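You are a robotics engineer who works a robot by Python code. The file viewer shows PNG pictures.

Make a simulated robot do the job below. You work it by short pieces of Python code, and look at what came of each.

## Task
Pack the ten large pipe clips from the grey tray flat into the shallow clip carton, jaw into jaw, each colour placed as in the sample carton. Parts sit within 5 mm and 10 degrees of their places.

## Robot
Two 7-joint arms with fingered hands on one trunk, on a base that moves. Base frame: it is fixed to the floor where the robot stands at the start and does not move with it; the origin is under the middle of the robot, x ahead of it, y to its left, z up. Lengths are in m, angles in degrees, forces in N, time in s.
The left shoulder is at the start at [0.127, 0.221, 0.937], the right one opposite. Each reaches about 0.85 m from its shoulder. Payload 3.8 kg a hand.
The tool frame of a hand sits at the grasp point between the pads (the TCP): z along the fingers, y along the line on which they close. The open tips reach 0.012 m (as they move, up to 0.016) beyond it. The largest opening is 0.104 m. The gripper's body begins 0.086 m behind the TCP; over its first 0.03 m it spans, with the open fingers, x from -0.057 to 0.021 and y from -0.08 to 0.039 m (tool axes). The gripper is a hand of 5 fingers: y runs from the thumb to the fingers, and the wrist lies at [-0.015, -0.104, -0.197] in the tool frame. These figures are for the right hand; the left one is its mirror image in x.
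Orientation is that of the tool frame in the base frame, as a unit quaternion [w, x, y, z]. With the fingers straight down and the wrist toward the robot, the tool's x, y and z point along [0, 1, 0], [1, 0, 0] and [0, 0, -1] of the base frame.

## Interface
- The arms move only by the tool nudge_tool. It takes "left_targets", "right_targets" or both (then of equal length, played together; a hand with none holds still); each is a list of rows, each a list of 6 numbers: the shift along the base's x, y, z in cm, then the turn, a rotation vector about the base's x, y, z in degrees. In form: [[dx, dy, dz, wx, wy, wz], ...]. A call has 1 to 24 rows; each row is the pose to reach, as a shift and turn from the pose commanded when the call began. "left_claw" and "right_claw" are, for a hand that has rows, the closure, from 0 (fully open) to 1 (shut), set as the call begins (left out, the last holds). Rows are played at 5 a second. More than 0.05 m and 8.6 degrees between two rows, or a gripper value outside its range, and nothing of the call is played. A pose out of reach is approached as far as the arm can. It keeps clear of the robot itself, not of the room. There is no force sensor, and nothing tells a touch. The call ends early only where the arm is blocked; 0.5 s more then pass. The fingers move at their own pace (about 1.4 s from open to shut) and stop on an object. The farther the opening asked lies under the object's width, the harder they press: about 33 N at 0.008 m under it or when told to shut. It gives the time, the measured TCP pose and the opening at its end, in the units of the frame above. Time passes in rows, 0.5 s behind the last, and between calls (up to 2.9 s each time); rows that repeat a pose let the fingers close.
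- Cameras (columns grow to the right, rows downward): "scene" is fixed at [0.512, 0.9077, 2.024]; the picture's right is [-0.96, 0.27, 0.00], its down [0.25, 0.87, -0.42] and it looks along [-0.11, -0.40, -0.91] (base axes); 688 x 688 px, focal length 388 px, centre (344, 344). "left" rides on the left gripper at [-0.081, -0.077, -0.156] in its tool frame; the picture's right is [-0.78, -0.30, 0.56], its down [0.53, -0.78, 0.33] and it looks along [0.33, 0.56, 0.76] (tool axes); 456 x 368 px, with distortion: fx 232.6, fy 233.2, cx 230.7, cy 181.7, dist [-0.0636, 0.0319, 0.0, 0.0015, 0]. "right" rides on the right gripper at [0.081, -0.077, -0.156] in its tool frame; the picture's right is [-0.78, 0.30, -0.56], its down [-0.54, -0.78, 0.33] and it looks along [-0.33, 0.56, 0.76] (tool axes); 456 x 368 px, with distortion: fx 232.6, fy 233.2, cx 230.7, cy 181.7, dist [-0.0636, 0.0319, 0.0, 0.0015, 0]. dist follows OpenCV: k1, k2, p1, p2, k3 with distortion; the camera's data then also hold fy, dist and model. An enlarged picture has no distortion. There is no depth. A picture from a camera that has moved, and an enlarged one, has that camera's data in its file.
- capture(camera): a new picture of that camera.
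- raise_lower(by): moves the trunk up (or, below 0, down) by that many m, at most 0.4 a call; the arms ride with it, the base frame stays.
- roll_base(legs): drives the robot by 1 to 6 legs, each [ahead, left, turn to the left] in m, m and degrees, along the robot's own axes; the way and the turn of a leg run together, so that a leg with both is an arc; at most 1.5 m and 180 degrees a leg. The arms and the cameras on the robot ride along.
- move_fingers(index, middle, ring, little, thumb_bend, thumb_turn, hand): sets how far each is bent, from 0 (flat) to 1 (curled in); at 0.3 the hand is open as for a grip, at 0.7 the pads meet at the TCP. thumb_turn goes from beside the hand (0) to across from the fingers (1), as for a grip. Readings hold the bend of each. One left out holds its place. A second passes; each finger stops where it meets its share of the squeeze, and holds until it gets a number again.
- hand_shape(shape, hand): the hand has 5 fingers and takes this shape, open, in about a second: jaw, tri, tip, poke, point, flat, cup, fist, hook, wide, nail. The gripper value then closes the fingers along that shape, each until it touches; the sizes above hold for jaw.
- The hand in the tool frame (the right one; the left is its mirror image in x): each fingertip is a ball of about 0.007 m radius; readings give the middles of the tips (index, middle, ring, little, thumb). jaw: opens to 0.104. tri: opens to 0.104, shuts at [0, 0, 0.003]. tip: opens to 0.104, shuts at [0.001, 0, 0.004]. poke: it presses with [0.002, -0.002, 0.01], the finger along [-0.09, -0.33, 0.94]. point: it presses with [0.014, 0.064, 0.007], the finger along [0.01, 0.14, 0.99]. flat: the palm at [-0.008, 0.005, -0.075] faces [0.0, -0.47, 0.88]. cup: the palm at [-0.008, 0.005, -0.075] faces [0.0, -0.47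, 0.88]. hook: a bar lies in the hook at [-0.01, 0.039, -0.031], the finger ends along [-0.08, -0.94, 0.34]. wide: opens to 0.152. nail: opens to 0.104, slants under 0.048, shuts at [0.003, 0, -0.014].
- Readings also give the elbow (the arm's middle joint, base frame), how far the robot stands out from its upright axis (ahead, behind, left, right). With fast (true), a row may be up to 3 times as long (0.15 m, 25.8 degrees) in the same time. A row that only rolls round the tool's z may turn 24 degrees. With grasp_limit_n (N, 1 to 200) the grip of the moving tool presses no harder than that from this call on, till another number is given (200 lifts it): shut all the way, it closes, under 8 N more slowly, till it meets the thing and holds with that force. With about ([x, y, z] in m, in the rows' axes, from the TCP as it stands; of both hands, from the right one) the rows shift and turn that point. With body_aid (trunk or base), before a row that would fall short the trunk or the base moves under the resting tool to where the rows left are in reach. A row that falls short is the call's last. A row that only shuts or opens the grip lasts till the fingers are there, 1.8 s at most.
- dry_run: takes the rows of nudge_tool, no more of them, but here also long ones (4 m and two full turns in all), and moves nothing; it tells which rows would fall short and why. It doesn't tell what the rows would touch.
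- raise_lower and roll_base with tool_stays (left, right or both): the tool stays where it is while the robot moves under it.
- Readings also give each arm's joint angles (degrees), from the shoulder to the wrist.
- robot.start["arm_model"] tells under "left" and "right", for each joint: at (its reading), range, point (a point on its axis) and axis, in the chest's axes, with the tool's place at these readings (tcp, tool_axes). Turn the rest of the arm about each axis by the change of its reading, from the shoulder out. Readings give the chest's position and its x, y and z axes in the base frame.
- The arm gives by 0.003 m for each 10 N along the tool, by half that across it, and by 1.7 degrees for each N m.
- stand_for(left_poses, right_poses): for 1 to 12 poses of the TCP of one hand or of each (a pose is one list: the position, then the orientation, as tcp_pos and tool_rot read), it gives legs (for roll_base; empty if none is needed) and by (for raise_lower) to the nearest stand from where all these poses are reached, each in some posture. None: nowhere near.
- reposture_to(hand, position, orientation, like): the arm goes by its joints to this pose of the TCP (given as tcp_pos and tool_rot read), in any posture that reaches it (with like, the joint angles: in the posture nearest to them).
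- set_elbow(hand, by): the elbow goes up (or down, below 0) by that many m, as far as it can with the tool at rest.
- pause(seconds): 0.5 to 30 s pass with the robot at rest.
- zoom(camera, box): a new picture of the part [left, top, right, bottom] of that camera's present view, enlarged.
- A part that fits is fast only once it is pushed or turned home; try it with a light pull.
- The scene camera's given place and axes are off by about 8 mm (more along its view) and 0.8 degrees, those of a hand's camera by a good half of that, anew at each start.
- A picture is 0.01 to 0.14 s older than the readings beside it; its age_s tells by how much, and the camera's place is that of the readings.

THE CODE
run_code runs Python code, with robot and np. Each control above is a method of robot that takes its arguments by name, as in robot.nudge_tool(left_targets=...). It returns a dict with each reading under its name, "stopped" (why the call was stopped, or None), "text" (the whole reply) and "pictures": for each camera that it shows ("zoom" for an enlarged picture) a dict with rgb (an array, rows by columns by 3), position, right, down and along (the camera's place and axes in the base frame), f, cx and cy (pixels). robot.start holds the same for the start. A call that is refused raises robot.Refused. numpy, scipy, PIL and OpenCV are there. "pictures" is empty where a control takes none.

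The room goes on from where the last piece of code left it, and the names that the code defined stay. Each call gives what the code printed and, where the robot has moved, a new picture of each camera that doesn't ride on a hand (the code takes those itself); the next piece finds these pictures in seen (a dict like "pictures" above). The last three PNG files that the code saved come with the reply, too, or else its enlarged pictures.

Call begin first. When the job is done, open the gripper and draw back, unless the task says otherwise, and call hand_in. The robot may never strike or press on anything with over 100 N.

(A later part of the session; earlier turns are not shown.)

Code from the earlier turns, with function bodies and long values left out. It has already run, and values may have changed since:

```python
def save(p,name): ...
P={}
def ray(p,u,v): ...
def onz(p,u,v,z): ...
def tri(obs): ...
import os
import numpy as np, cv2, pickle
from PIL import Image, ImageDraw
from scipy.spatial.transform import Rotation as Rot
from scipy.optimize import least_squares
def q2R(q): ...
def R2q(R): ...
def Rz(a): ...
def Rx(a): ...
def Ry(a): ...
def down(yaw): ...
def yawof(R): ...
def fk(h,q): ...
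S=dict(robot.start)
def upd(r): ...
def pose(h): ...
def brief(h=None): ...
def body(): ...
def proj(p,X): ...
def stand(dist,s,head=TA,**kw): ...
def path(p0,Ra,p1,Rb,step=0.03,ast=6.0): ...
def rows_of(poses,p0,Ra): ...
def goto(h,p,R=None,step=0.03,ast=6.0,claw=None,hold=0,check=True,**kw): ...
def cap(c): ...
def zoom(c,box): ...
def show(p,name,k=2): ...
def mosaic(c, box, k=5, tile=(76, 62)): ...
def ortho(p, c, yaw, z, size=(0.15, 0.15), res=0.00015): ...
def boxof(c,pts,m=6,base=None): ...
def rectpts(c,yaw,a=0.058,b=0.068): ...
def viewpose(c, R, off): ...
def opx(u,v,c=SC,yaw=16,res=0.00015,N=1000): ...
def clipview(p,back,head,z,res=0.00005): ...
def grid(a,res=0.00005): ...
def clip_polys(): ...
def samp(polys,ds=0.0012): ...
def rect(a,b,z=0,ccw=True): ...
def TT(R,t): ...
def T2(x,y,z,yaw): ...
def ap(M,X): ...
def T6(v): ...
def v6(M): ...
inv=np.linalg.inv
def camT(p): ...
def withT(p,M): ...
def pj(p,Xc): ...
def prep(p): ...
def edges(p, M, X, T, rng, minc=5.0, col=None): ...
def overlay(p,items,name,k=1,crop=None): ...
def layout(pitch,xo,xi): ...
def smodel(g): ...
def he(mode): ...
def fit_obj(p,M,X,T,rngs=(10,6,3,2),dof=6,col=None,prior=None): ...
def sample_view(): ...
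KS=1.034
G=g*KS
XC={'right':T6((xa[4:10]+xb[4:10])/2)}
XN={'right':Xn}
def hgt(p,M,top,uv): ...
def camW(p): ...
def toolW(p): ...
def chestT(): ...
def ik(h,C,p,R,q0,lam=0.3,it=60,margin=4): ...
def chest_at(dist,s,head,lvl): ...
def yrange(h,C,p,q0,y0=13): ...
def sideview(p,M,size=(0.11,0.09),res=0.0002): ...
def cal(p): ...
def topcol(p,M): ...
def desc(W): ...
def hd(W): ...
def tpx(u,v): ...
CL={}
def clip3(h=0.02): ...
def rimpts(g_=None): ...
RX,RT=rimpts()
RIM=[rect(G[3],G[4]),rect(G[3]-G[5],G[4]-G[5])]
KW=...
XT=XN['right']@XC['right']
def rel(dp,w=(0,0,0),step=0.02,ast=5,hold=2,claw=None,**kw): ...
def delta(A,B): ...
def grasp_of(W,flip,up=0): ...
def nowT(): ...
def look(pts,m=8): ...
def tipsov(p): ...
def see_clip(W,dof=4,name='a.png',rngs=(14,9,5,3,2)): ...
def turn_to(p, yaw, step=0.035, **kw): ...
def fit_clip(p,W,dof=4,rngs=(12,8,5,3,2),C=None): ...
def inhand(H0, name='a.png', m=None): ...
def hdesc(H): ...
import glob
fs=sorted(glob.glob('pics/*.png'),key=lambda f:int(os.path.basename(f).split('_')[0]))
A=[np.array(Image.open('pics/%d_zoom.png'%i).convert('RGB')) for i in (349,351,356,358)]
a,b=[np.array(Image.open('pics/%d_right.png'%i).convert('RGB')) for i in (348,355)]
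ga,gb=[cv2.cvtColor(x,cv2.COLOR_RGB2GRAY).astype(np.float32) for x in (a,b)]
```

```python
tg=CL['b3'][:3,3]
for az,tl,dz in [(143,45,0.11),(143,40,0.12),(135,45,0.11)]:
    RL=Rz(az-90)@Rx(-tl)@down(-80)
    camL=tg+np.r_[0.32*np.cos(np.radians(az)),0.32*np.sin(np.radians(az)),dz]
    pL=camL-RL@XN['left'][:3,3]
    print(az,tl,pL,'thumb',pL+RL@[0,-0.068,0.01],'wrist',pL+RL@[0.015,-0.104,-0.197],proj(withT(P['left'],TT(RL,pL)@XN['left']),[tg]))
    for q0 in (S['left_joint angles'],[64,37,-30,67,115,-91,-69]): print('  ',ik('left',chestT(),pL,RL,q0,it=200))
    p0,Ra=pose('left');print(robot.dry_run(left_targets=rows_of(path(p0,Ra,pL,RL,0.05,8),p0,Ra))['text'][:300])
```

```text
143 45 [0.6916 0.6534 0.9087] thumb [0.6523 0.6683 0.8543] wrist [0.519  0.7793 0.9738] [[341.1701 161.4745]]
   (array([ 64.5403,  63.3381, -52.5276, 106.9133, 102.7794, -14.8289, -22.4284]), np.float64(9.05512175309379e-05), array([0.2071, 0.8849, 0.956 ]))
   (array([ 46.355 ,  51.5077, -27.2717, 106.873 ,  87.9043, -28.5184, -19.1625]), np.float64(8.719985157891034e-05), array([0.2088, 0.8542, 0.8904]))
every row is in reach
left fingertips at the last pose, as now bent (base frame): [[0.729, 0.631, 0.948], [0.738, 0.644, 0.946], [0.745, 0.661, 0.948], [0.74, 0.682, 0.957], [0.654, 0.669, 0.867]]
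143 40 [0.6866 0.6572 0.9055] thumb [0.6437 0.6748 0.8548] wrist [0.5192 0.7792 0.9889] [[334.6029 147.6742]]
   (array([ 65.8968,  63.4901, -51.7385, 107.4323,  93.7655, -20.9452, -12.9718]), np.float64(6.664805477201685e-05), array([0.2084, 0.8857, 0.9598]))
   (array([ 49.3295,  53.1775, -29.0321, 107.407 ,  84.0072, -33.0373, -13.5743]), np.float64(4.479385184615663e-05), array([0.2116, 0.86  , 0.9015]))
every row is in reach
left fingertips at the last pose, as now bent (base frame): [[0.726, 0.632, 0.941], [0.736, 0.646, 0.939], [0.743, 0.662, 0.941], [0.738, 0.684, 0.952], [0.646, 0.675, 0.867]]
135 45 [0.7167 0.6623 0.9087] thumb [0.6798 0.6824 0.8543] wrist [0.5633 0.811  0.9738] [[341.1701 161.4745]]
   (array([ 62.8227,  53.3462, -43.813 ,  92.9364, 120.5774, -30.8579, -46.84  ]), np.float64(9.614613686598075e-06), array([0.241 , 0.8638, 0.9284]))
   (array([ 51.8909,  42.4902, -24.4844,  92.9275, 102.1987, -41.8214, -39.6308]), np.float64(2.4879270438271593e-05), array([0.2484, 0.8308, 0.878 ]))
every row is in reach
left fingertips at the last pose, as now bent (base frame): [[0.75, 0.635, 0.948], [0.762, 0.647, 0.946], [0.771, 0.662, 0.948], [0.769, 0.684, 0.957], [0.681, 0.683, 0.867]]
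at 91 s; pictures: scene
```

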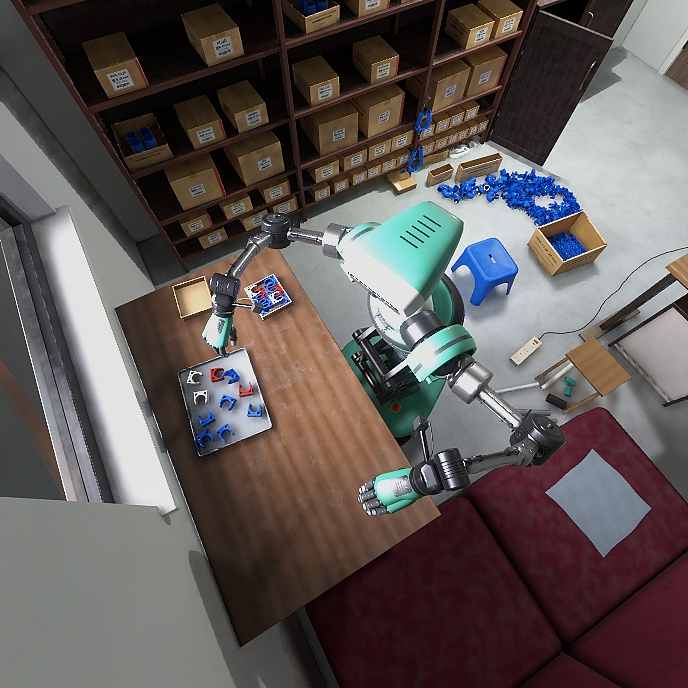

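```python
az,tl,dz=143,50,0.125
RL=Rz(az-90)@Rx(-tl)@down(-80)
camL=tg+np.r_[0.32*np.cos(np.radians(az)),0.32*np.sin(np.radians(az)),dz];pL=camL-RL@XN['left'][:3,3];print(pL)
goto('left',pL+[0,0.03,0.08],RL,claw=0.9);brief('left');goto('left',pL,RL,hold=2);brief('left')
def approach(k,flip,claw=0.79,show_=True):
    W=CL[k];Gp=grasp_of(W,flip,0.028)
    turn_to(Gp[:3,3]+[0,0,0.04],yawof(Gp[:3,:3]),claw=claw);goto('right',Gp[:3,3],Gp[:3,:3],hold=2)
    W,ok,m=see_clip(W,name=None);assert ok>0.45,ok
    rel(*delta(toolW(m),grasp_of(W,flip,0.012)),step=0.008)
    W,ok,m=see_clip(W,name=None);assert ok>0.45,ok
    rel(*delta(toolW(m),grasp_of(W,flip,0)),step=0.005)
    W,ok,m=see_clip(W,name='a.png' if show_ else None);CL[k]=W
    H0=inv(toolW(m))@W;print(k,desc(W),'ok %.2f'%ok,'| in hand',hdesc(H0));return H0
k='b3';H0=approach(k,False)
def sidelook(name,W):
    b=cap('left');q=proj(b,[W[:3,3]+[0,0,0.005]])[0]
    z=zoom('left',[q[0]-38,q[1]-31,q[0]+38,q[1]+31]);
    if name: show(z,name,2)
    return z
zL=sidelook('b.png',CL[k])
```

```text
[0.6956 0.6504 0.9374]
left [0.6938 0.6795 1.0174] yaw -21.4 z [ 0.6113 -0.4606 -0.6436] w 0.0106 q [66.1, 62.5, -38.8, 105.1, 105.7, -24.9, -19.6] elb [0.2105, 0.8879, 0.9654]
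left [0.6968 0.6499 0.9388] yaw -21.4 z [ 0.6113 -0.4606 -0.6436] w 0.0106 q [56.9, 59.2, -41.0, 106.8, 102.0, -16.6, -24.2] elb [0.2093, 0.8753, 0.9348]
b3 [0.7663 0.4783 0.8643] yaw 53.21 tilt(x,y) [-0.  0.] ok 0.82 | in hand [-0.0048  0.0007 -0.0014] yaw 0.23 tilt(x,y) [0.1 0.2]
at 100 s; pictures: scene, a.png, b.png
```

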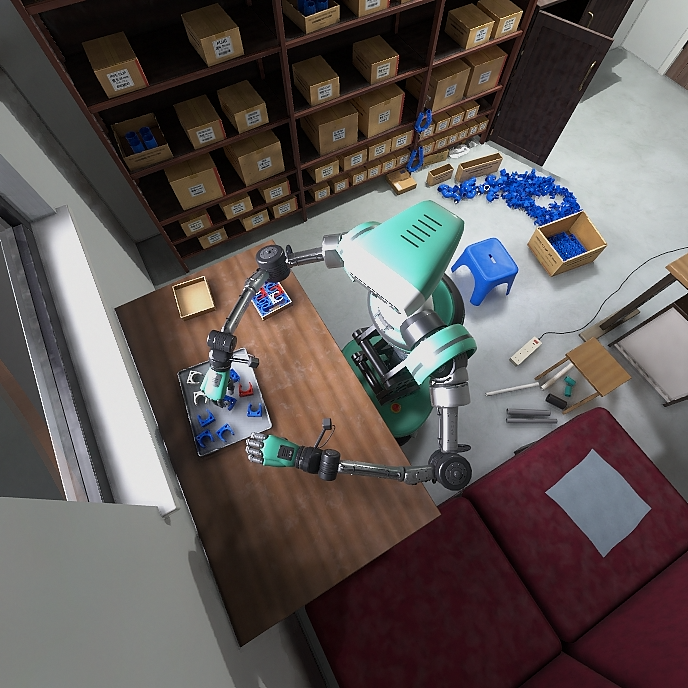

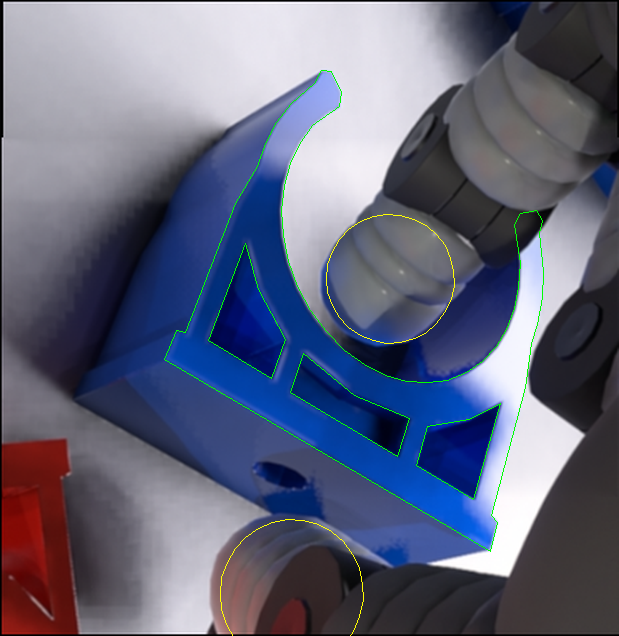

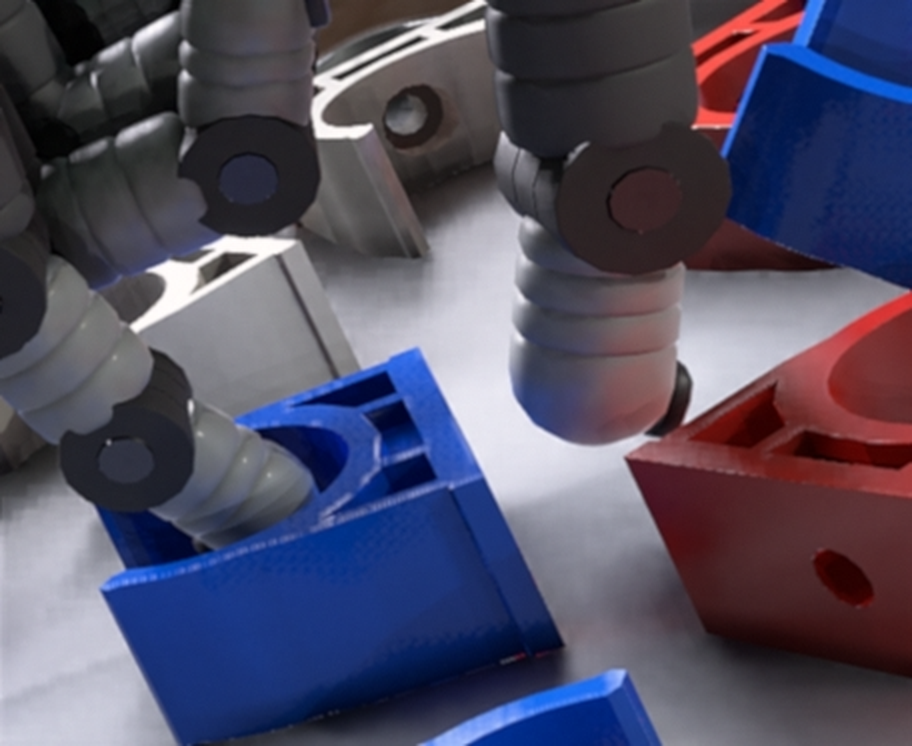

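```python
W=CL[k]
obj=np.array([[0,-0.0211,0],[0,0.0211,0],[0,0.0211,-0.02],[0.0398,0.0152,0]])
uv=np.array([[418,348],[481,479],[564,646],[103,586]])/2
CLf=camT(zL)
def rs(x): return (pj(zL,ap(inv(CLf@T6(x))@W,obj))-uv).ravel()
so=least_squares(lambda x:np.r_[rs(x),x[:3]/0.003,x[3:]/0.007],np.zeros(6),x_scale=1e-3);print(so.x,rs(so.x))
XC['left']=T6(so.x)
def planeview(z,W,res=0.0001):
    Wd,Hd=800,520
    u,v=np.meshgrid((np.arange(Wd)-500)*res,(np.arange(Hd)-270)*res)
    X=ap(W,np.c_[-u.ravel(),0*u.ravel(),-v.ravel()]);q=pj(z,ap(inv(camT(z)@XC['left']),X)).astype(np.float32).reshape(Hd,Wd,2)
    im=Image.fromarray(cv2.remap(z['rgb'],q[...,0],q[...,1],cv2.INTER_CUBIC));d=ImageDraw.Draw(im)
    d.rectangle([500-110,270,500,470],outline='lime');d.line([(0,270),(800,270)],fill='lime')
    return im
i1=planeview(zL,W)
upd(robot.nudge_tool(right_targets=[[0]*6]*10,right_claw=1.0,grasp_limit_n=3));print(S['right_grip_width'],S['right_fingertips'])
H,ok,m=inhand(H0,'b.png');print('closed',hdesc(H),ok)
i2=planeview(sidelook(None,W),W)
Image.fromarray(np.vstack([np.array(i1),np.array(i2)])).save('a.png')
```

```text
[ 0.0022 -0.0008  0.001  -0.0021  0.0027  0.0018] [ 0.4919  0.7688  1.4266  0.1351 -1.1824 -1.4488 -0.6859  0.6534]
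0.0059 [[0.0011, 0.0101, 0.0039], [-0.0078, -0.004, -0.0522], [-0.0255, -0.0071, -0.0601], [-0.0361, -0.0067, -0.0663], [-0.0002, -0.012, 0.0039]]
closed [-0.0057  0.     -0.0014] yaw 1.56 tilt(x,y) [-0.2  0.9] 0.6809338521400778
at 103 s; pictures: scene, b.png, a.png
```

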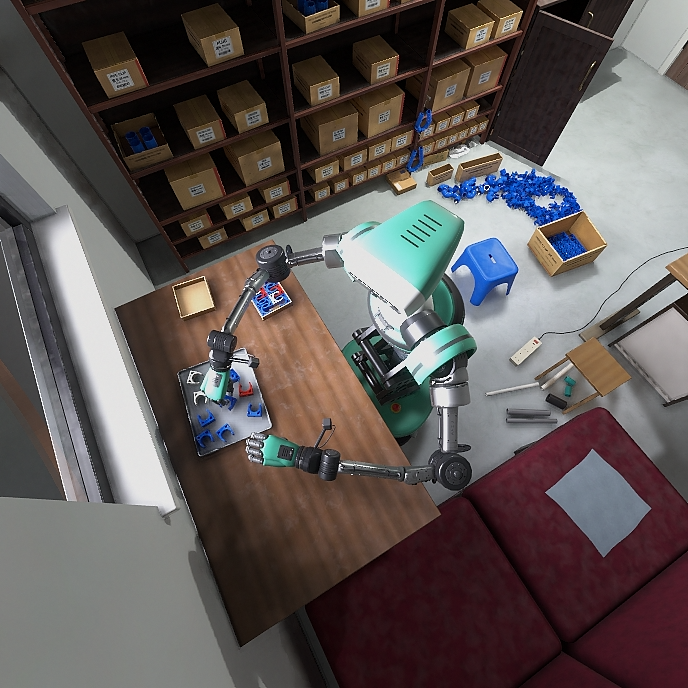

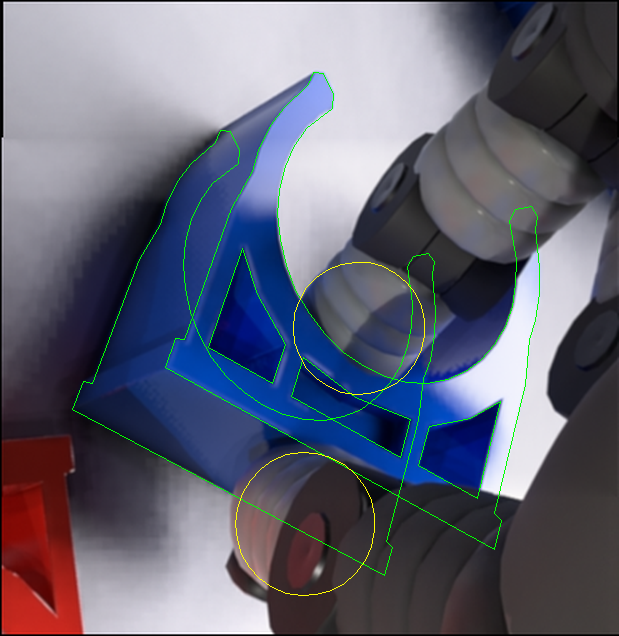

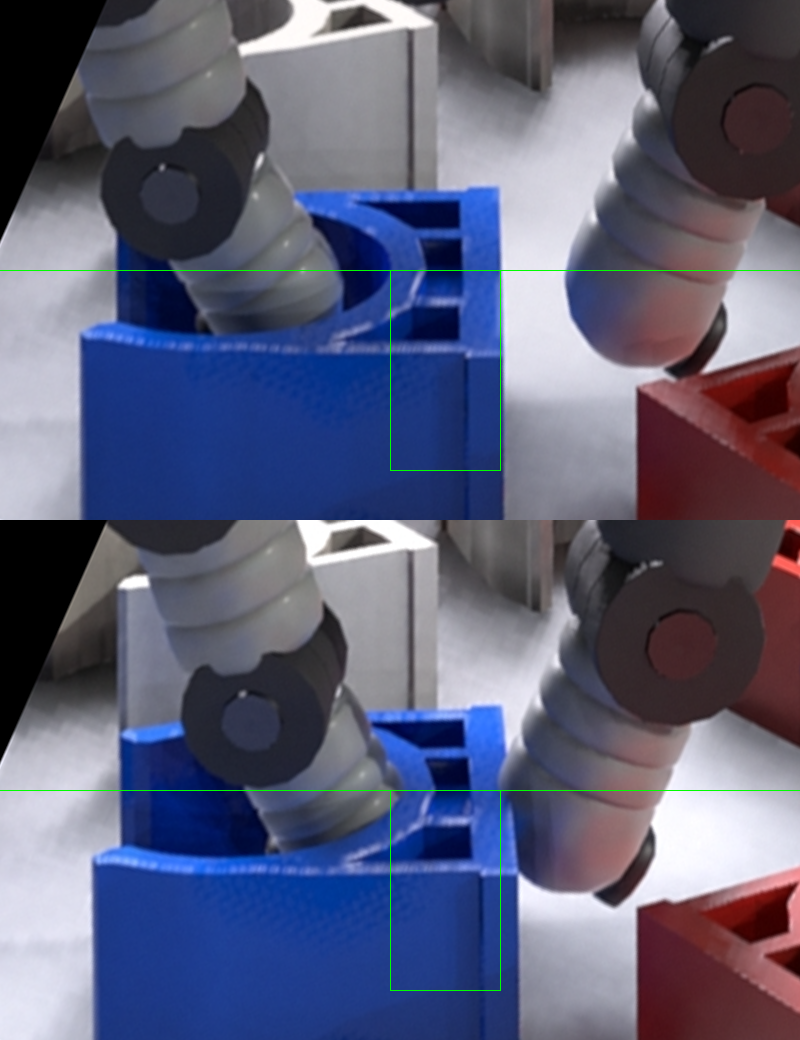

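```python
upd(robot.nudge_tool(right_targets=[[0]*6]*4,right_claw=0.81))
GZ=-0.002;GX=0.0062
W,ok,m=see_clip(CL[k],name=None);print(desc(W),ok)
rel(*delta(toolW(m),grasp_of(W,False,0)),step=0.004)
W,ok,m=see_clip(W,name=None);H0=inv(toolW(m))@W;print('open  ',hdesc(H0),ok)
upd(robot.nudge_tool(right_targets=[[0]*6]*10,right_claw=1.0,grasp_limit_n=3))
def rep(tag,H,name=None):
    H,ok,m=inhand(H,name);f=S['right_fingertips'];print(tag,hdesc(H),'ok %.2f'%ok,S['right_grip_width'],f[0],f[4]);return H
H=rep('closed',H0);i1=planeview(sidelook(None,W),W)
rel([0,0,0.004],step=0.002);H=rep('up 4',H);i2=planeview(sidelook(None,W),W)
upd(robot.pause(seconds=5));H=rep('5 s',H,'b.png');i3=planeview(sidelook(None,W),W)
Image.fromarray(np.vstack([np.array(i) for i in (i1,i2,i3)])).save('a.png')
```

```text
[0.7659 0.4773 0.8642] yaw 54.70 tilt(x,y) [-0.  0.] 0.7898832684824902
open   [-0.0063  0.0002  0.0019] yaw 0.23 tilt(x,y) [0.1 0.1] 0.7898832684824902
closed [-0.0071 -0.0001  0.0027] yaw 0.67 tilt(x,y) [ 1.  -3.7] ok 0.74 0.0076 [0.0016, 0.0104, 0.0036] [-0.0003, -0.0134, 0.0027]
up 4 [-0.0071 -0.      0.0027] yaw 0.63 tilt(x,y) [ 0.9 -3.6] ok 0.74 0.0076 [0.0016, 0.0104, 0.0036] [-0.0003, -0.0134, 0.0027]
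5 s [-0.0071 -0.      0.0027] yaw 0.63 tilt(x,y) [ 0.9 -3.6] ok 0.72 0.0076 [0.0016, 0.0104, 0.0036] [-0.0003, -0.0134, 0.0027]
at 114 s; pictures: scene, b.png, a.png
```

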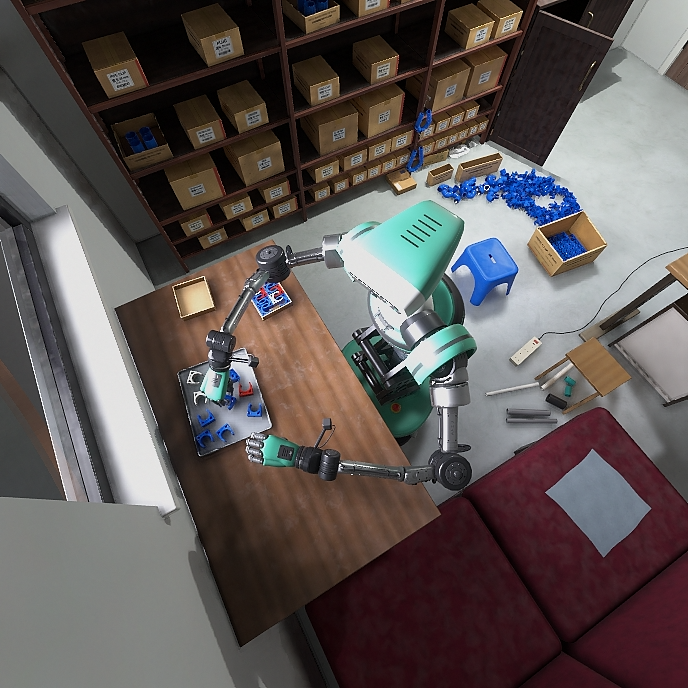

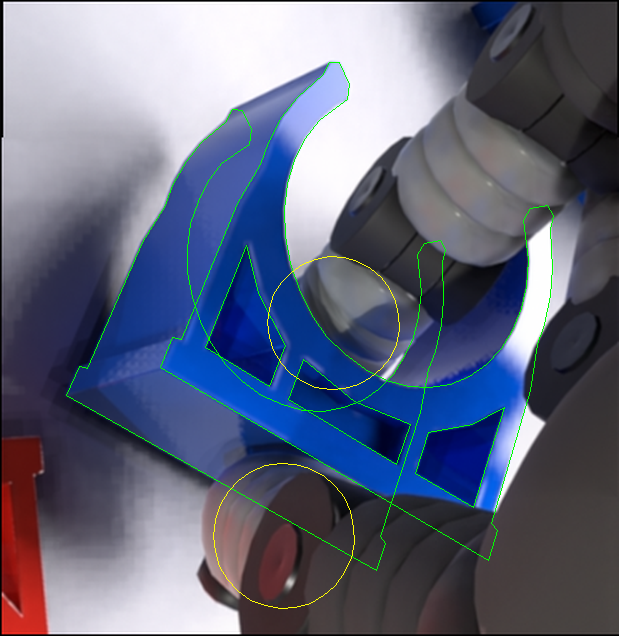

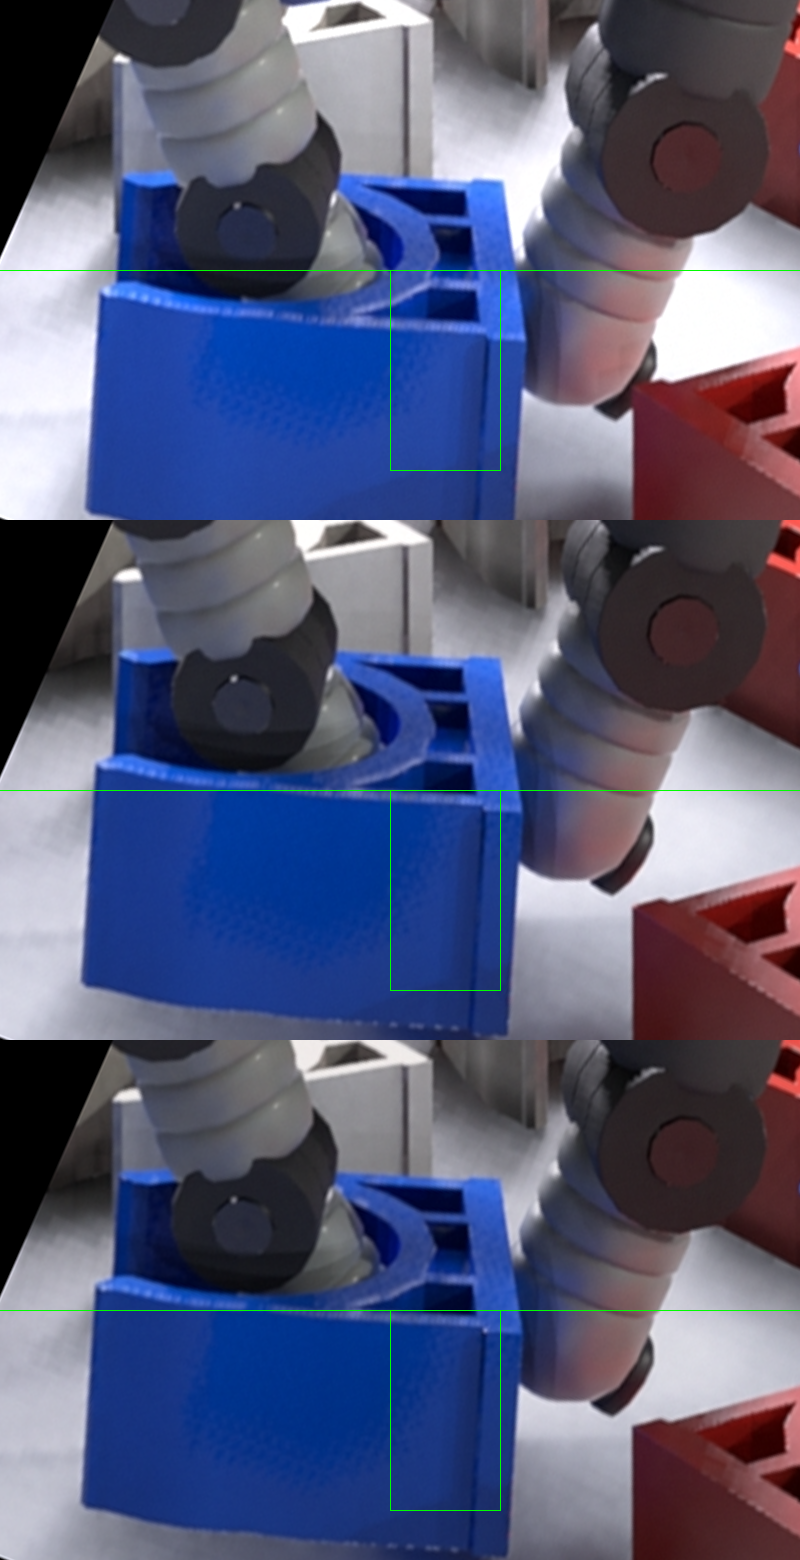

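```python
lib7=r'''
IN_A,IN_B=G[3]-G[5],G[4]-G[5];HW=0.0204*KS;SEAT=-0.002
PL={}   # placed clips in carton frame
def fit_rim(m,K0,rngs=(16,10,6,3,2),dof=4):
    C=camW(m);M=inv(C)@K0
    X,T=RX,RT
    M,ok=fit_obj(m,M,X,T,rngs[:2],dof=3,col=rimcol(m,M))
    M,ok=fit_obj(m,M,X,T,rngs[2:],dof=dof,col=rimcol(m,M))
    return C@M,ok
def rimcol(m,M): return np.array([250,242,210.])
def measure(H,name='a.png',k=1.0):
    global KW
    pts=np.vstack([ap(KW,RIM[0]),ap(nowT()@H,np.vstack(clip3()))]);m=look(pts,8)
    H,ok,_=inhand(H,None,m);K,ok2=fit_rim(m,KW)
    if ok2>0.3: KW=K
    Q=inv(K)@toolW(m)@H
    print('clip in carton',qd(Q),'ok %.2f %.2f'%(ok,ok2),'| carton',desc(K)[:36],'| w',S['right_grip_width'])
    Ci=inv(camW(m))
    if name: overlay(m,[(inv(XT)@H,clip3(),'lime'),(Ci@K,RIM,'magenta')]+[(Ci@K@q,clip_polys()[:1],'yellow') for q in PL.values()],name,k)
    assert ok>0.4 and ok2>0.3
    return H,Q,K,m
def qd(Q):
    e=Rot.from_matrix(Q[:3,:3]).as_euler('xyz',degrees=True);return 'x %.2f y %.2f z %.2f yaw %.2f roll %.1f pitch %.1f'%(*(Q[:3,3]*1000),e[2],e[0],e[1])
def steer(H,K,m,Tq,step=0.004,**kw):
    rel(*delta(toolW(m),K@Tq@inv(H)),step=step,**kw)
def carry(H,Tq,up=0.035):
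    p,R=pose('right')
    if p[2]<0.92: rel([0,0,0.925-p[2]],step=0.012,hold=0)
    Gt=KW@T2(0,0,up,0)@Tq@inv(H)
    turn_to(np.r_[Gt[:2,3],0.93],yawof(Gt[:3,:3]),step=0.025)
    goto('right',Gt[:3,3],Gt[:3,:3],step=0.012,hold=2)
'''
open('lib7.py','w').write(lib7);exec(lib7)
goto('left',pose('left')[0]+[-0.10,0.10,0.12],Rz(30)@Rx(-20)@down(-40))
Tq=T2(-IN_A+0.0006,-IN_B+HW+0.0006,0,0);print(qd(Tq))
carry(H,Tq,0.032);brief('right')
H,Q,K,m=measure(H,k=1.2);print(hdesc(H))
```

```text
x -54.27 y -43.72 z 0.00 yaw 0.00 roll 0.0 pitch 0.0
right [0.7889 0.0354 0.895 ] yaw 5.7 z [-0.0571 -0.0184 -0.9982] w 0.0076 q [87.6, 79.5, -60.4, 88.5, 76.6, -69.7, 16.1] elb [0.3848, -0.0757, 1.0339]
clip in carton x -52.52 y -43.35 z 32.47 yaw 0.15 roll 0.5 pitch 0.3 ok 0.82 0.71 | carton [0.8298 0.084  0.8663] yaw 6.27 tilt | w 0.0076
[-0.007  -0.0001  0.0028] yaw 0.69 tilt(x,y) [ 1.2 -3.1]
at 123 s; pictures: scene, a.png
```

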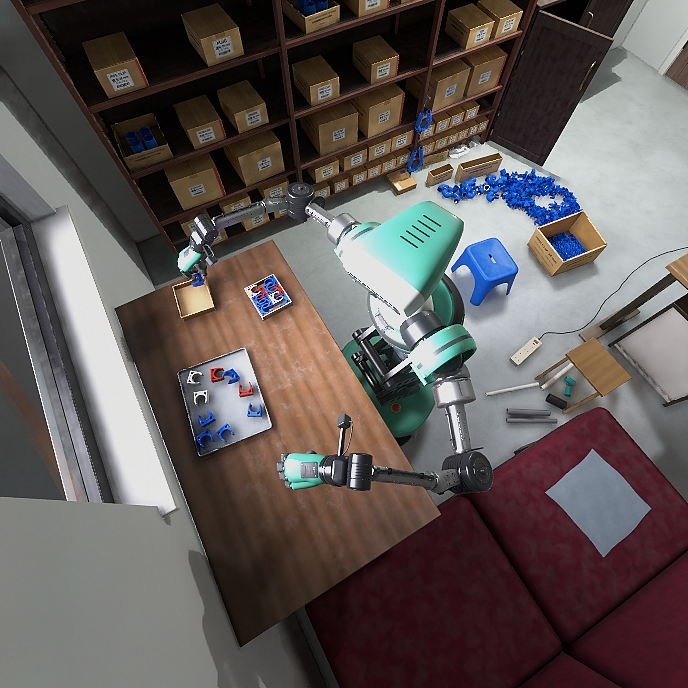

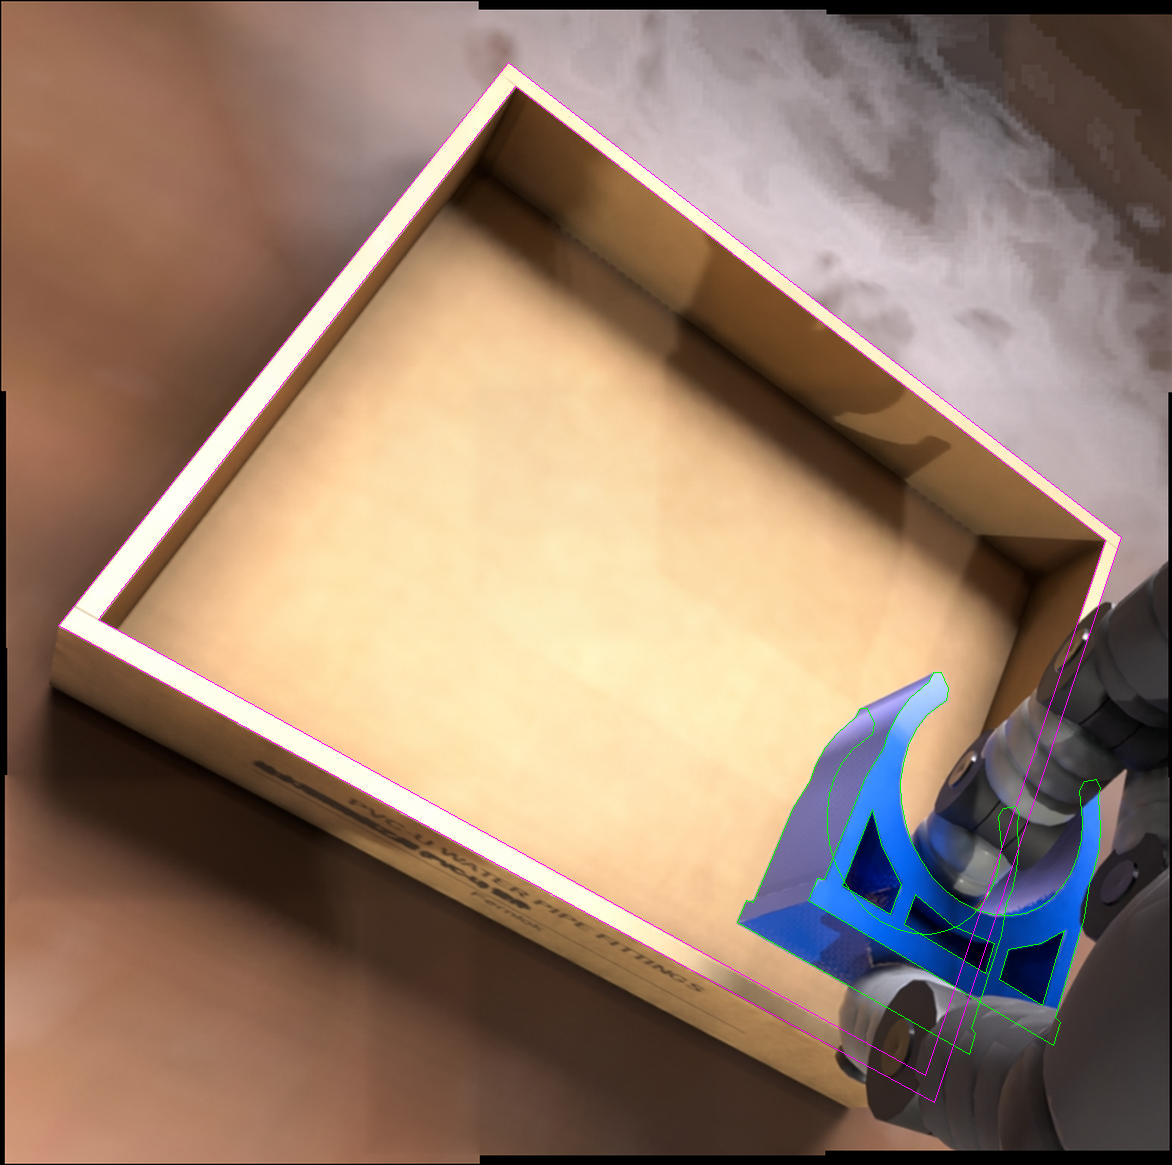

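```python
def tq(x,y,z,yaw): return T2(x/1000,y/1000,z/1000,yaw)
A_,B_=IN_A*1000,(IN_B-HW)*1000;print(A_,B_)
steer(H,K,m,tq(-A_+2,-B_+2,22,0));H,Q,K,m=measure(H,None)
steer(H,K,m,tq(-A_+1.8,-B_+1.8,15,0));H,Q,K,m=measure(H,None)
steer(H,K,m,tq(-A_+0.7,-B_+0.7,13.6,0));H,Q,K,m=measure(H,k=1.2);print(hdesc(H))
```

```text
54.871827099378045 44.32146579274937
clip in carton x -53.02 y -42.35 z 22.34 yaw 0.16 roll -0.3 pitch 0.1 ok 0.81 0.70 | carton [0.8299 0.0832 0.8665] yaw 6.29 tilt | w 0.0076
clip in carton x -52.89 y -43.02 z 15.20 yaw 0.22 roll 0.4 pitch -0.0 ok 0.79 0.69 | carton [0.8297 0.083  0.865 ] yaw 6.26 tilt | w 0.0076
clip in carton x -54.99 y -43.52 z 13.74 yaw -0.28 roll -0.2 pitch 0.1 ok 0.79 0.70 | carton [0.8296 0.0843 0.8652] yaw 6.25 tilt | w 0.0076
[-0.0071  0.      0.0029] yaw 0.74 tilt(x,y) [ 1.3 -3. ]
at 126 s; pictures: scene, a.png
```

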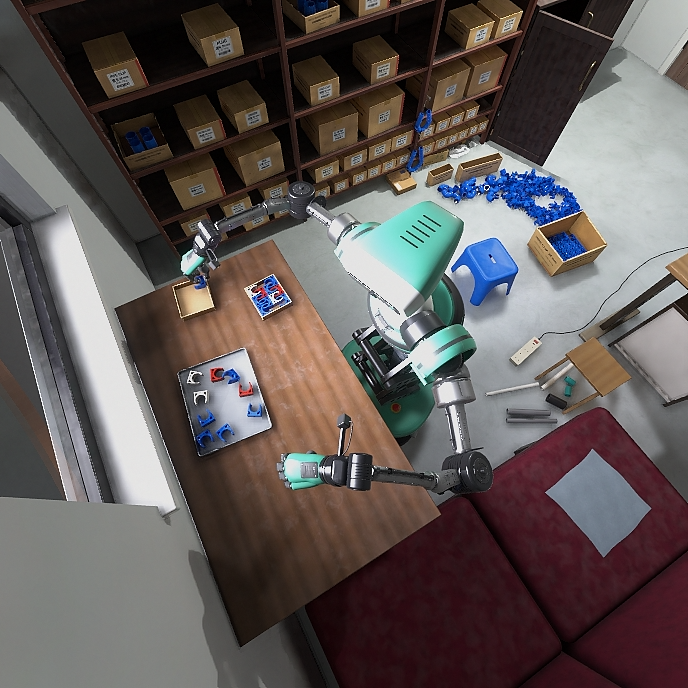

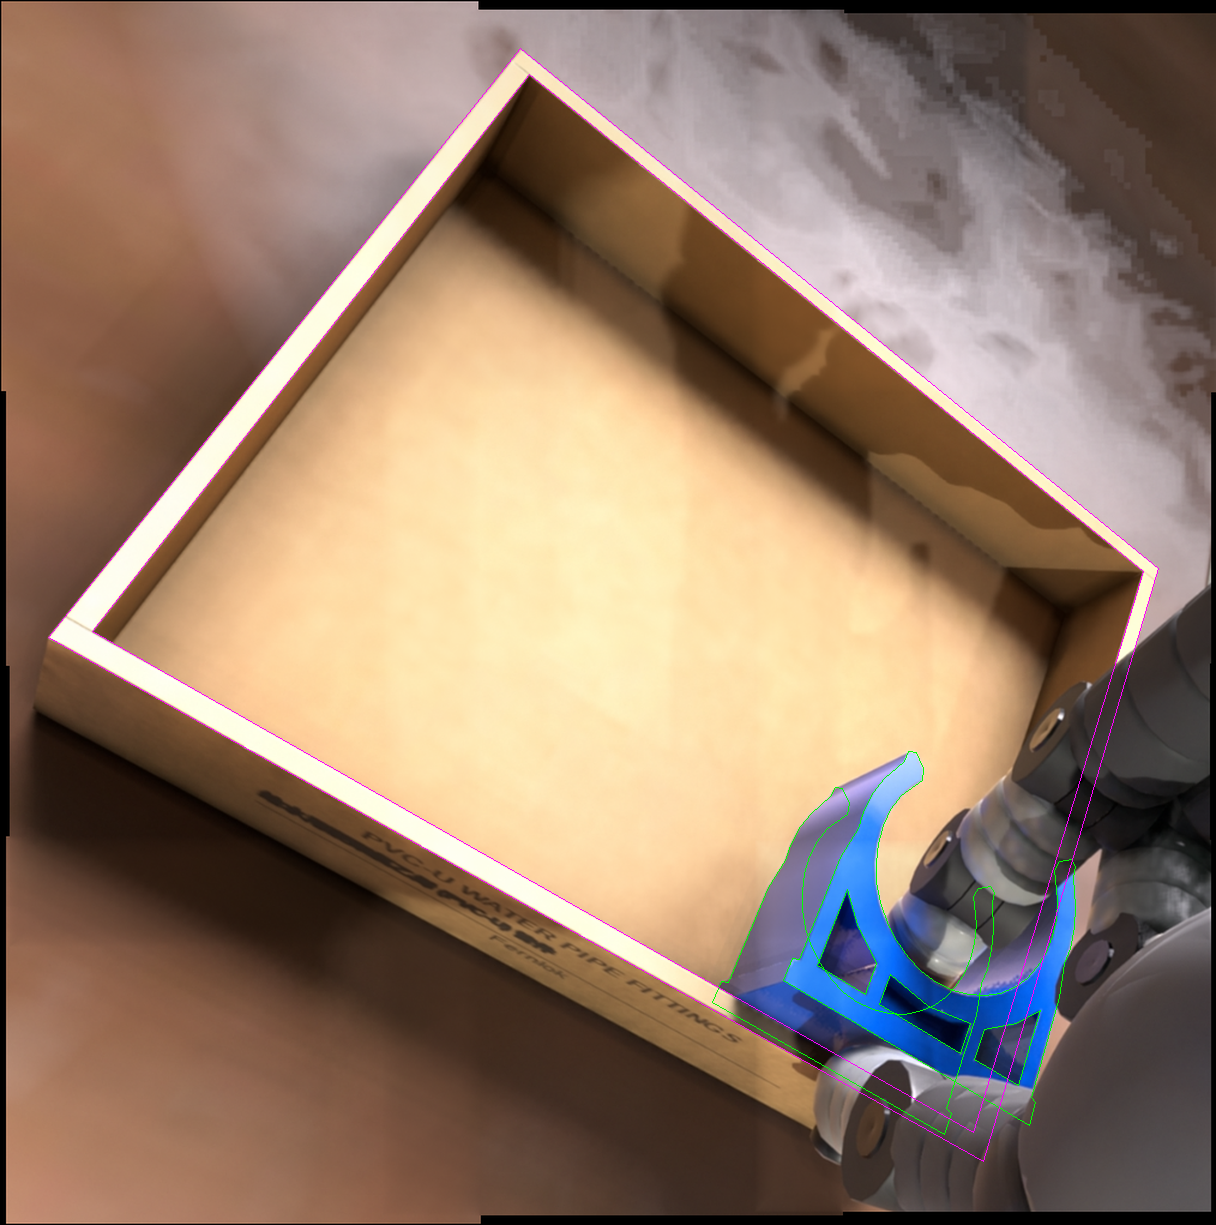

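```python
lib8=r'''
def survey(name='a.png',move=True):
    global KW
    if move:
        p,R=pose('right');rel([0,0,max(0.0,0.905-p[2])],step=0.008,hold=0)
        goto('right',ap(KW,[[0.03,-0.035,0.068]])[0],down(6),hold=2)
    m=look(ap(KW,rect(G[3]+.004,G[4]+.004)),8);K,ok=fit_rim(m,KW);KW=K;print('carton',desc(K)[:36],'ok %.2f'%ok)
    for n,Q in PL.items():
        W,ok=fit_clip(m,K@Q,4,(12,8,5,3,2));W6,ok6=fit_clip(m,W,6,(5,3,2))
        if ok6>ok+0.08 or ok<0.6: W,ok=W6,ok6
        Qn=inv(K)@W;print(' ',n,qd(Qn),'ok %.2f'%ok)
        if ok>0.5: PL[n]=Qn
    o=Image.fromarray(ortho(cal(m),K[:2,3],hd(K),K[2,3]+SEAT,size=(0.15,0.13),res=0.00015));d=ImageDraw.Draw(o)
    for Q in PL.values():
        Pq=ap(Q,clip_polys()[0]);q=np.c_[o.width/2-.5-Pq[:,1]/0.00015,o.height/2-.5-Pq[:,0]/0.00015];d.line([tuple(a) for a in q]+[tuple(q[0])],fill='lime')
    o.save(name);return m
def release(n,Q,claw=0.82):
    upd(robot.nudge_tool(right_targets=[[0]*6]*3,right_claw=claw))
    PL[n]=T2(Q[0,3],Q[1,3],SEAT,hd(Q))
'''
open('lib8.py','w').write(lib8);exec(lib8)
release('nearR',Q);ms=survey()
```

```text
carton [0.8301 0.0834 0.8661] yaw 6.04 tilt ok 0.93
  nearR x -53.64 y -41.50 z -1.57 yaw -1.91 roll -0.0 pitch 0.0 ok 0.93
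at 129 s; pictures: scene, a.png
```

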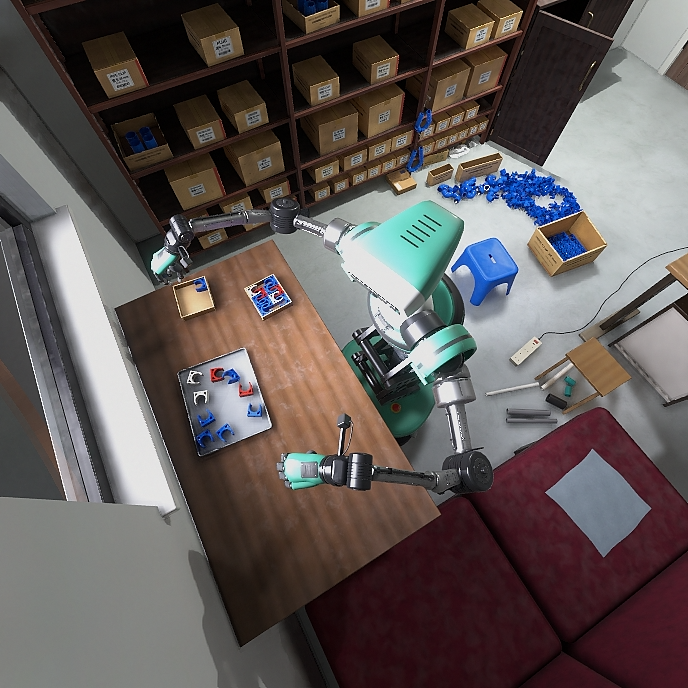

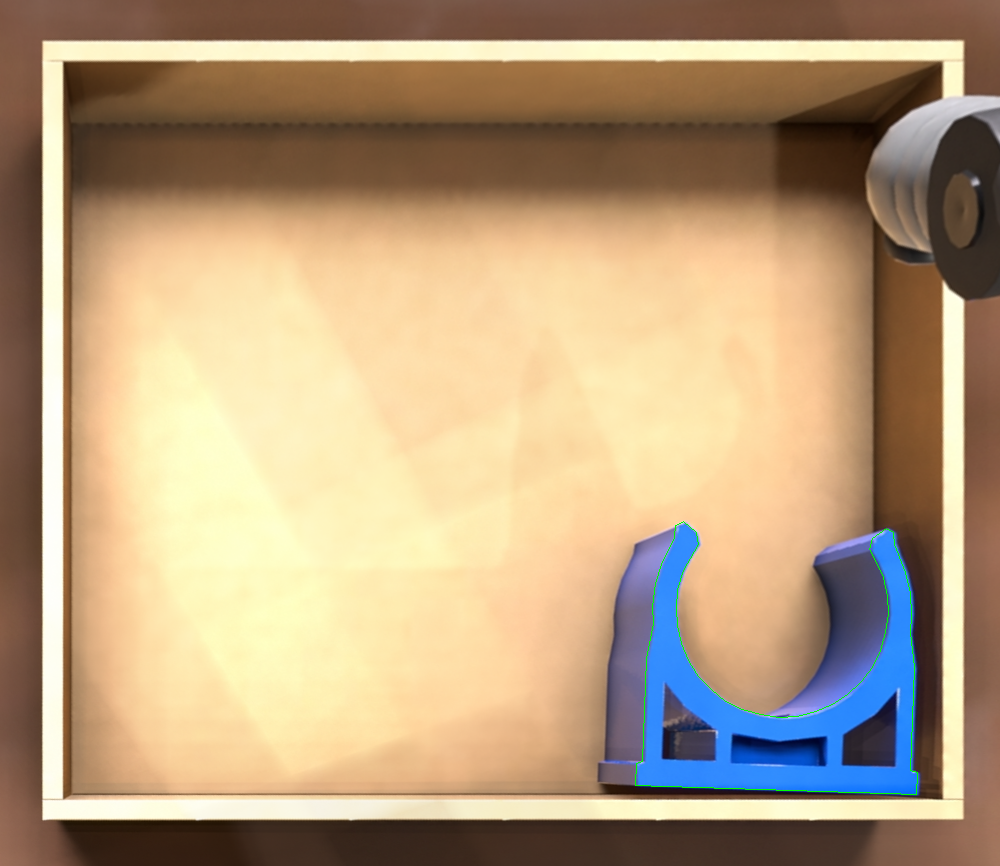

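```python
lib9=r'''
RC=0.026*KS;RI=0.0154*KS;RB=0.0072
def tipK(m,K,fi): return ap(inv(K)@toolW(m),[S['right_fingertips'][fi]])[0]
def rimlook():
    global KW
    m=look(ap(KW,RIM[0]),8);K,ok=fit_rim(m,KW);assert ok>0.3,ok;KW=K;return m,K
def push(n,Tq,ang,over=0.0006,claw=0.66,depth=0.006,fi=None,name=None):
    # fingertip goes into the ring of clip n and shoves it to Tq; ang: where on the ring it pushes (carton frame)
    Q=PL[n]
    if fi is None: fi=0 if abs(hd(Q))<90 else 4
    d=np.array([np.cos(np.radians(ang)),np.sin(np.radians(ang)),0]);zc=SEAT-depth
    c0=ap(Q,[[RC,0,0]])[0]+0.005*d;c1=ap(Tq,[[RC,0,0]])[0]+(RI-RB+over)*d;c0[2]=c1[2]=zc
    upd(robot.nudge_tool(right_targets=[[0]*6],right_claw=claw))
    R=down(hd(KW));f=np.array(S['right_fingertips'][fi])
    goto('right',ap(KW,[c0+[0,0,0.022]])[0]-R@f,R,step=0.015,hold=2)
    m,K=rimlook();rel(K[:3,:3]@(c0-tipK(m,K,fi)),step=0.006)
    m,K=rimlook();t=tipK(m,K,fi);print('tip',t*1000,'->',c1*1000)
    rel(K[:3,:3]@(c1-t),step=0.001)
    m,K2=rimlook();print('tip',tipK(m,K2,fi)*1000,'carton moved',qd(inv(K)@K2))
    if name: show(m,name,1)
    rel(K[:3,:3]@(-0.003*d),step=0.003,hold=0)
'''
open('lib9.py','w').write(lib9);exec(lib9)
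SEAT=-0.0016
push('nearR',tq(-A_,-B_,0,0),-125,name='b.png');ms=survey()
```

```text
tip [-29.7793 -46.0011  -7.2949] -> [-33.3356 -51.9589  -7.6   ]
tip [-31.6245 -51.2177  -7.9453] carton moved x -1.63 y -1.12 z 0.54 yaw -0.13 roll 0.0 pitch 0.0
carton [0.8287 0.0823 0.8658] yaw 5.88 tilt ok 0.94
  nearR x -53.86 y -43.50 z -1.64 yaw -2.96 roll -0.0 pitch 0.0 ok 0.95
at 140 s; pictures: scene, b.png, a.png
```

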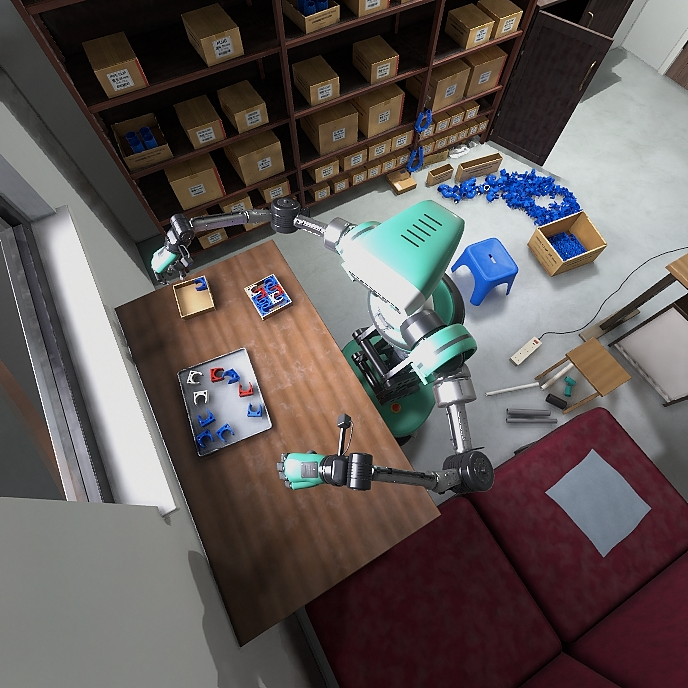

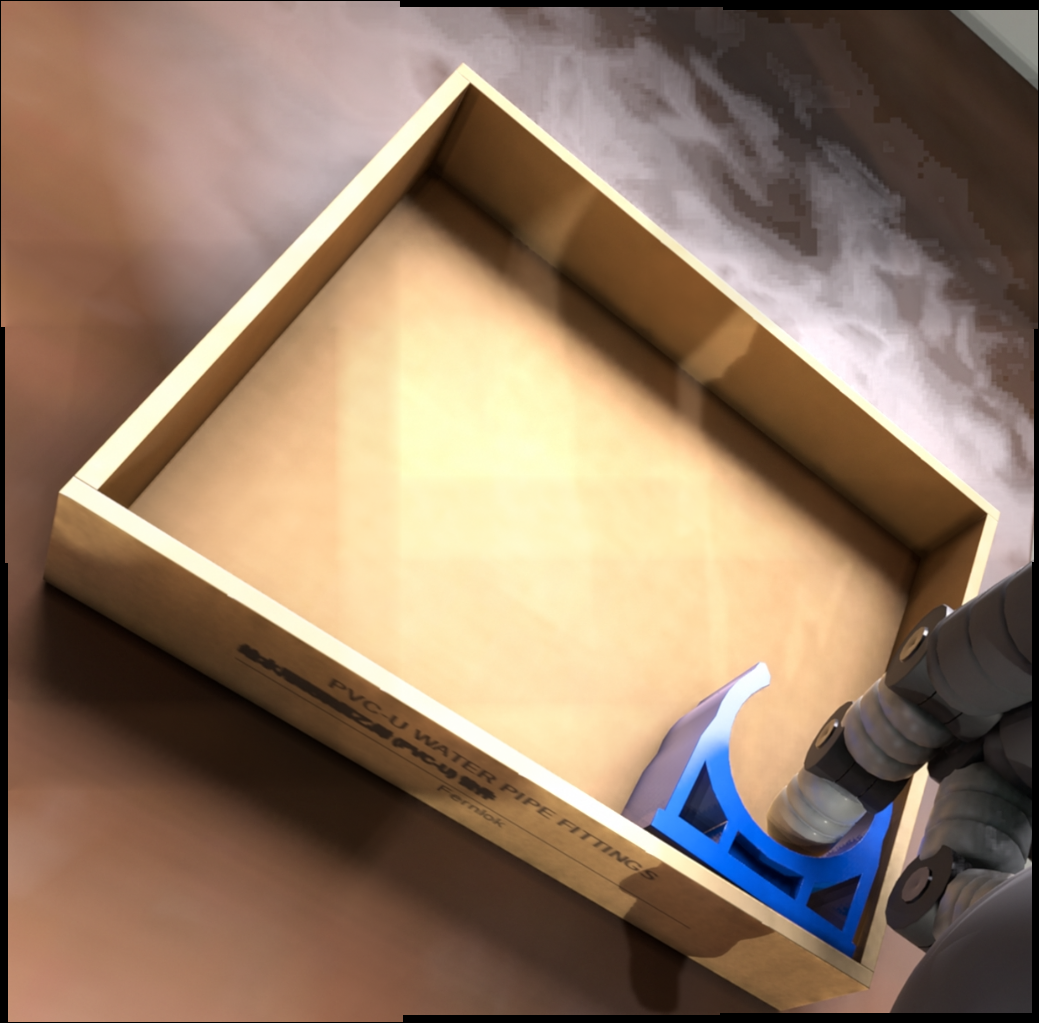

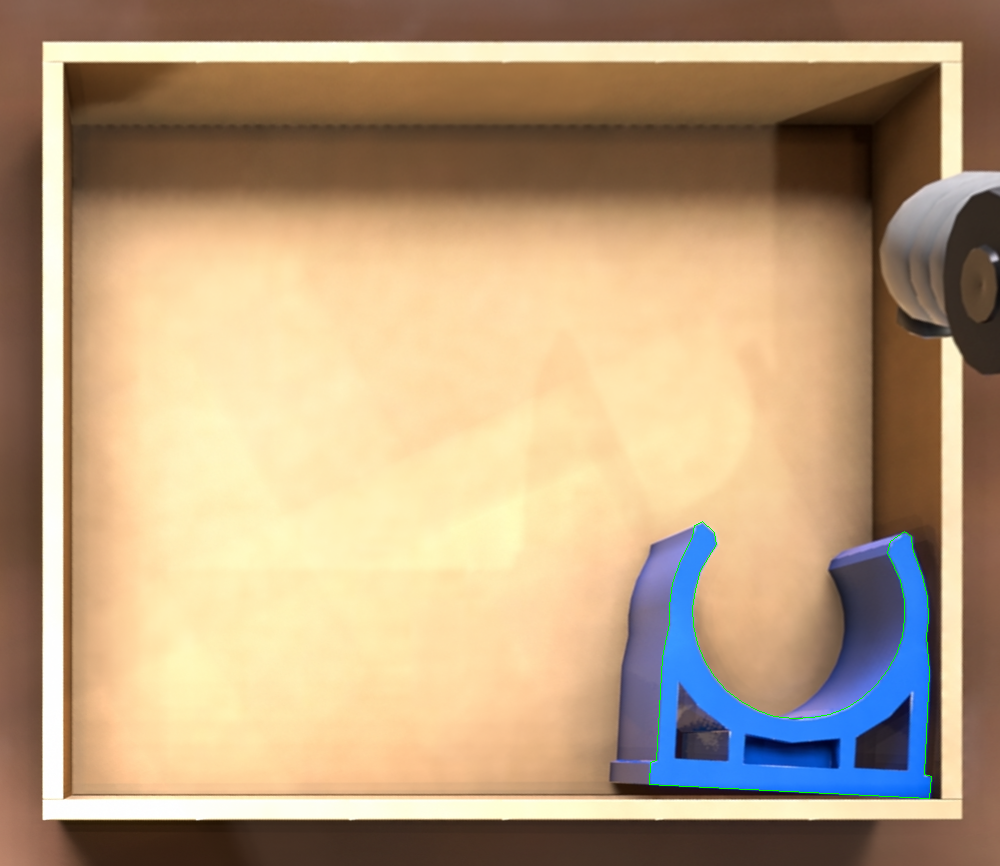

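```python
push('nearR',tq(-A_,-43.8,0,0),180,over=0.0);ms=survey()
```

```text
tip [-31.3002 -43.961   -6.71  ] -> [-36.7114 -43.8     -7.6   ]
tip [-36.3352 -43.3478  -7.1527] carton moved x -0.04 y -0.80 z -1.66 yaw -0.03 roll -0.0 pitch 0.0
carton [0.8287 0.0822 0.8672] yaw 5.78 tilt ok 0.94
  nearR x -54.96 y -43.62 z -1.70 yaw 0.01 roll -0.0 pitch 0.0 ok 0.93
at 149 s; pictures: scene, a.png
```

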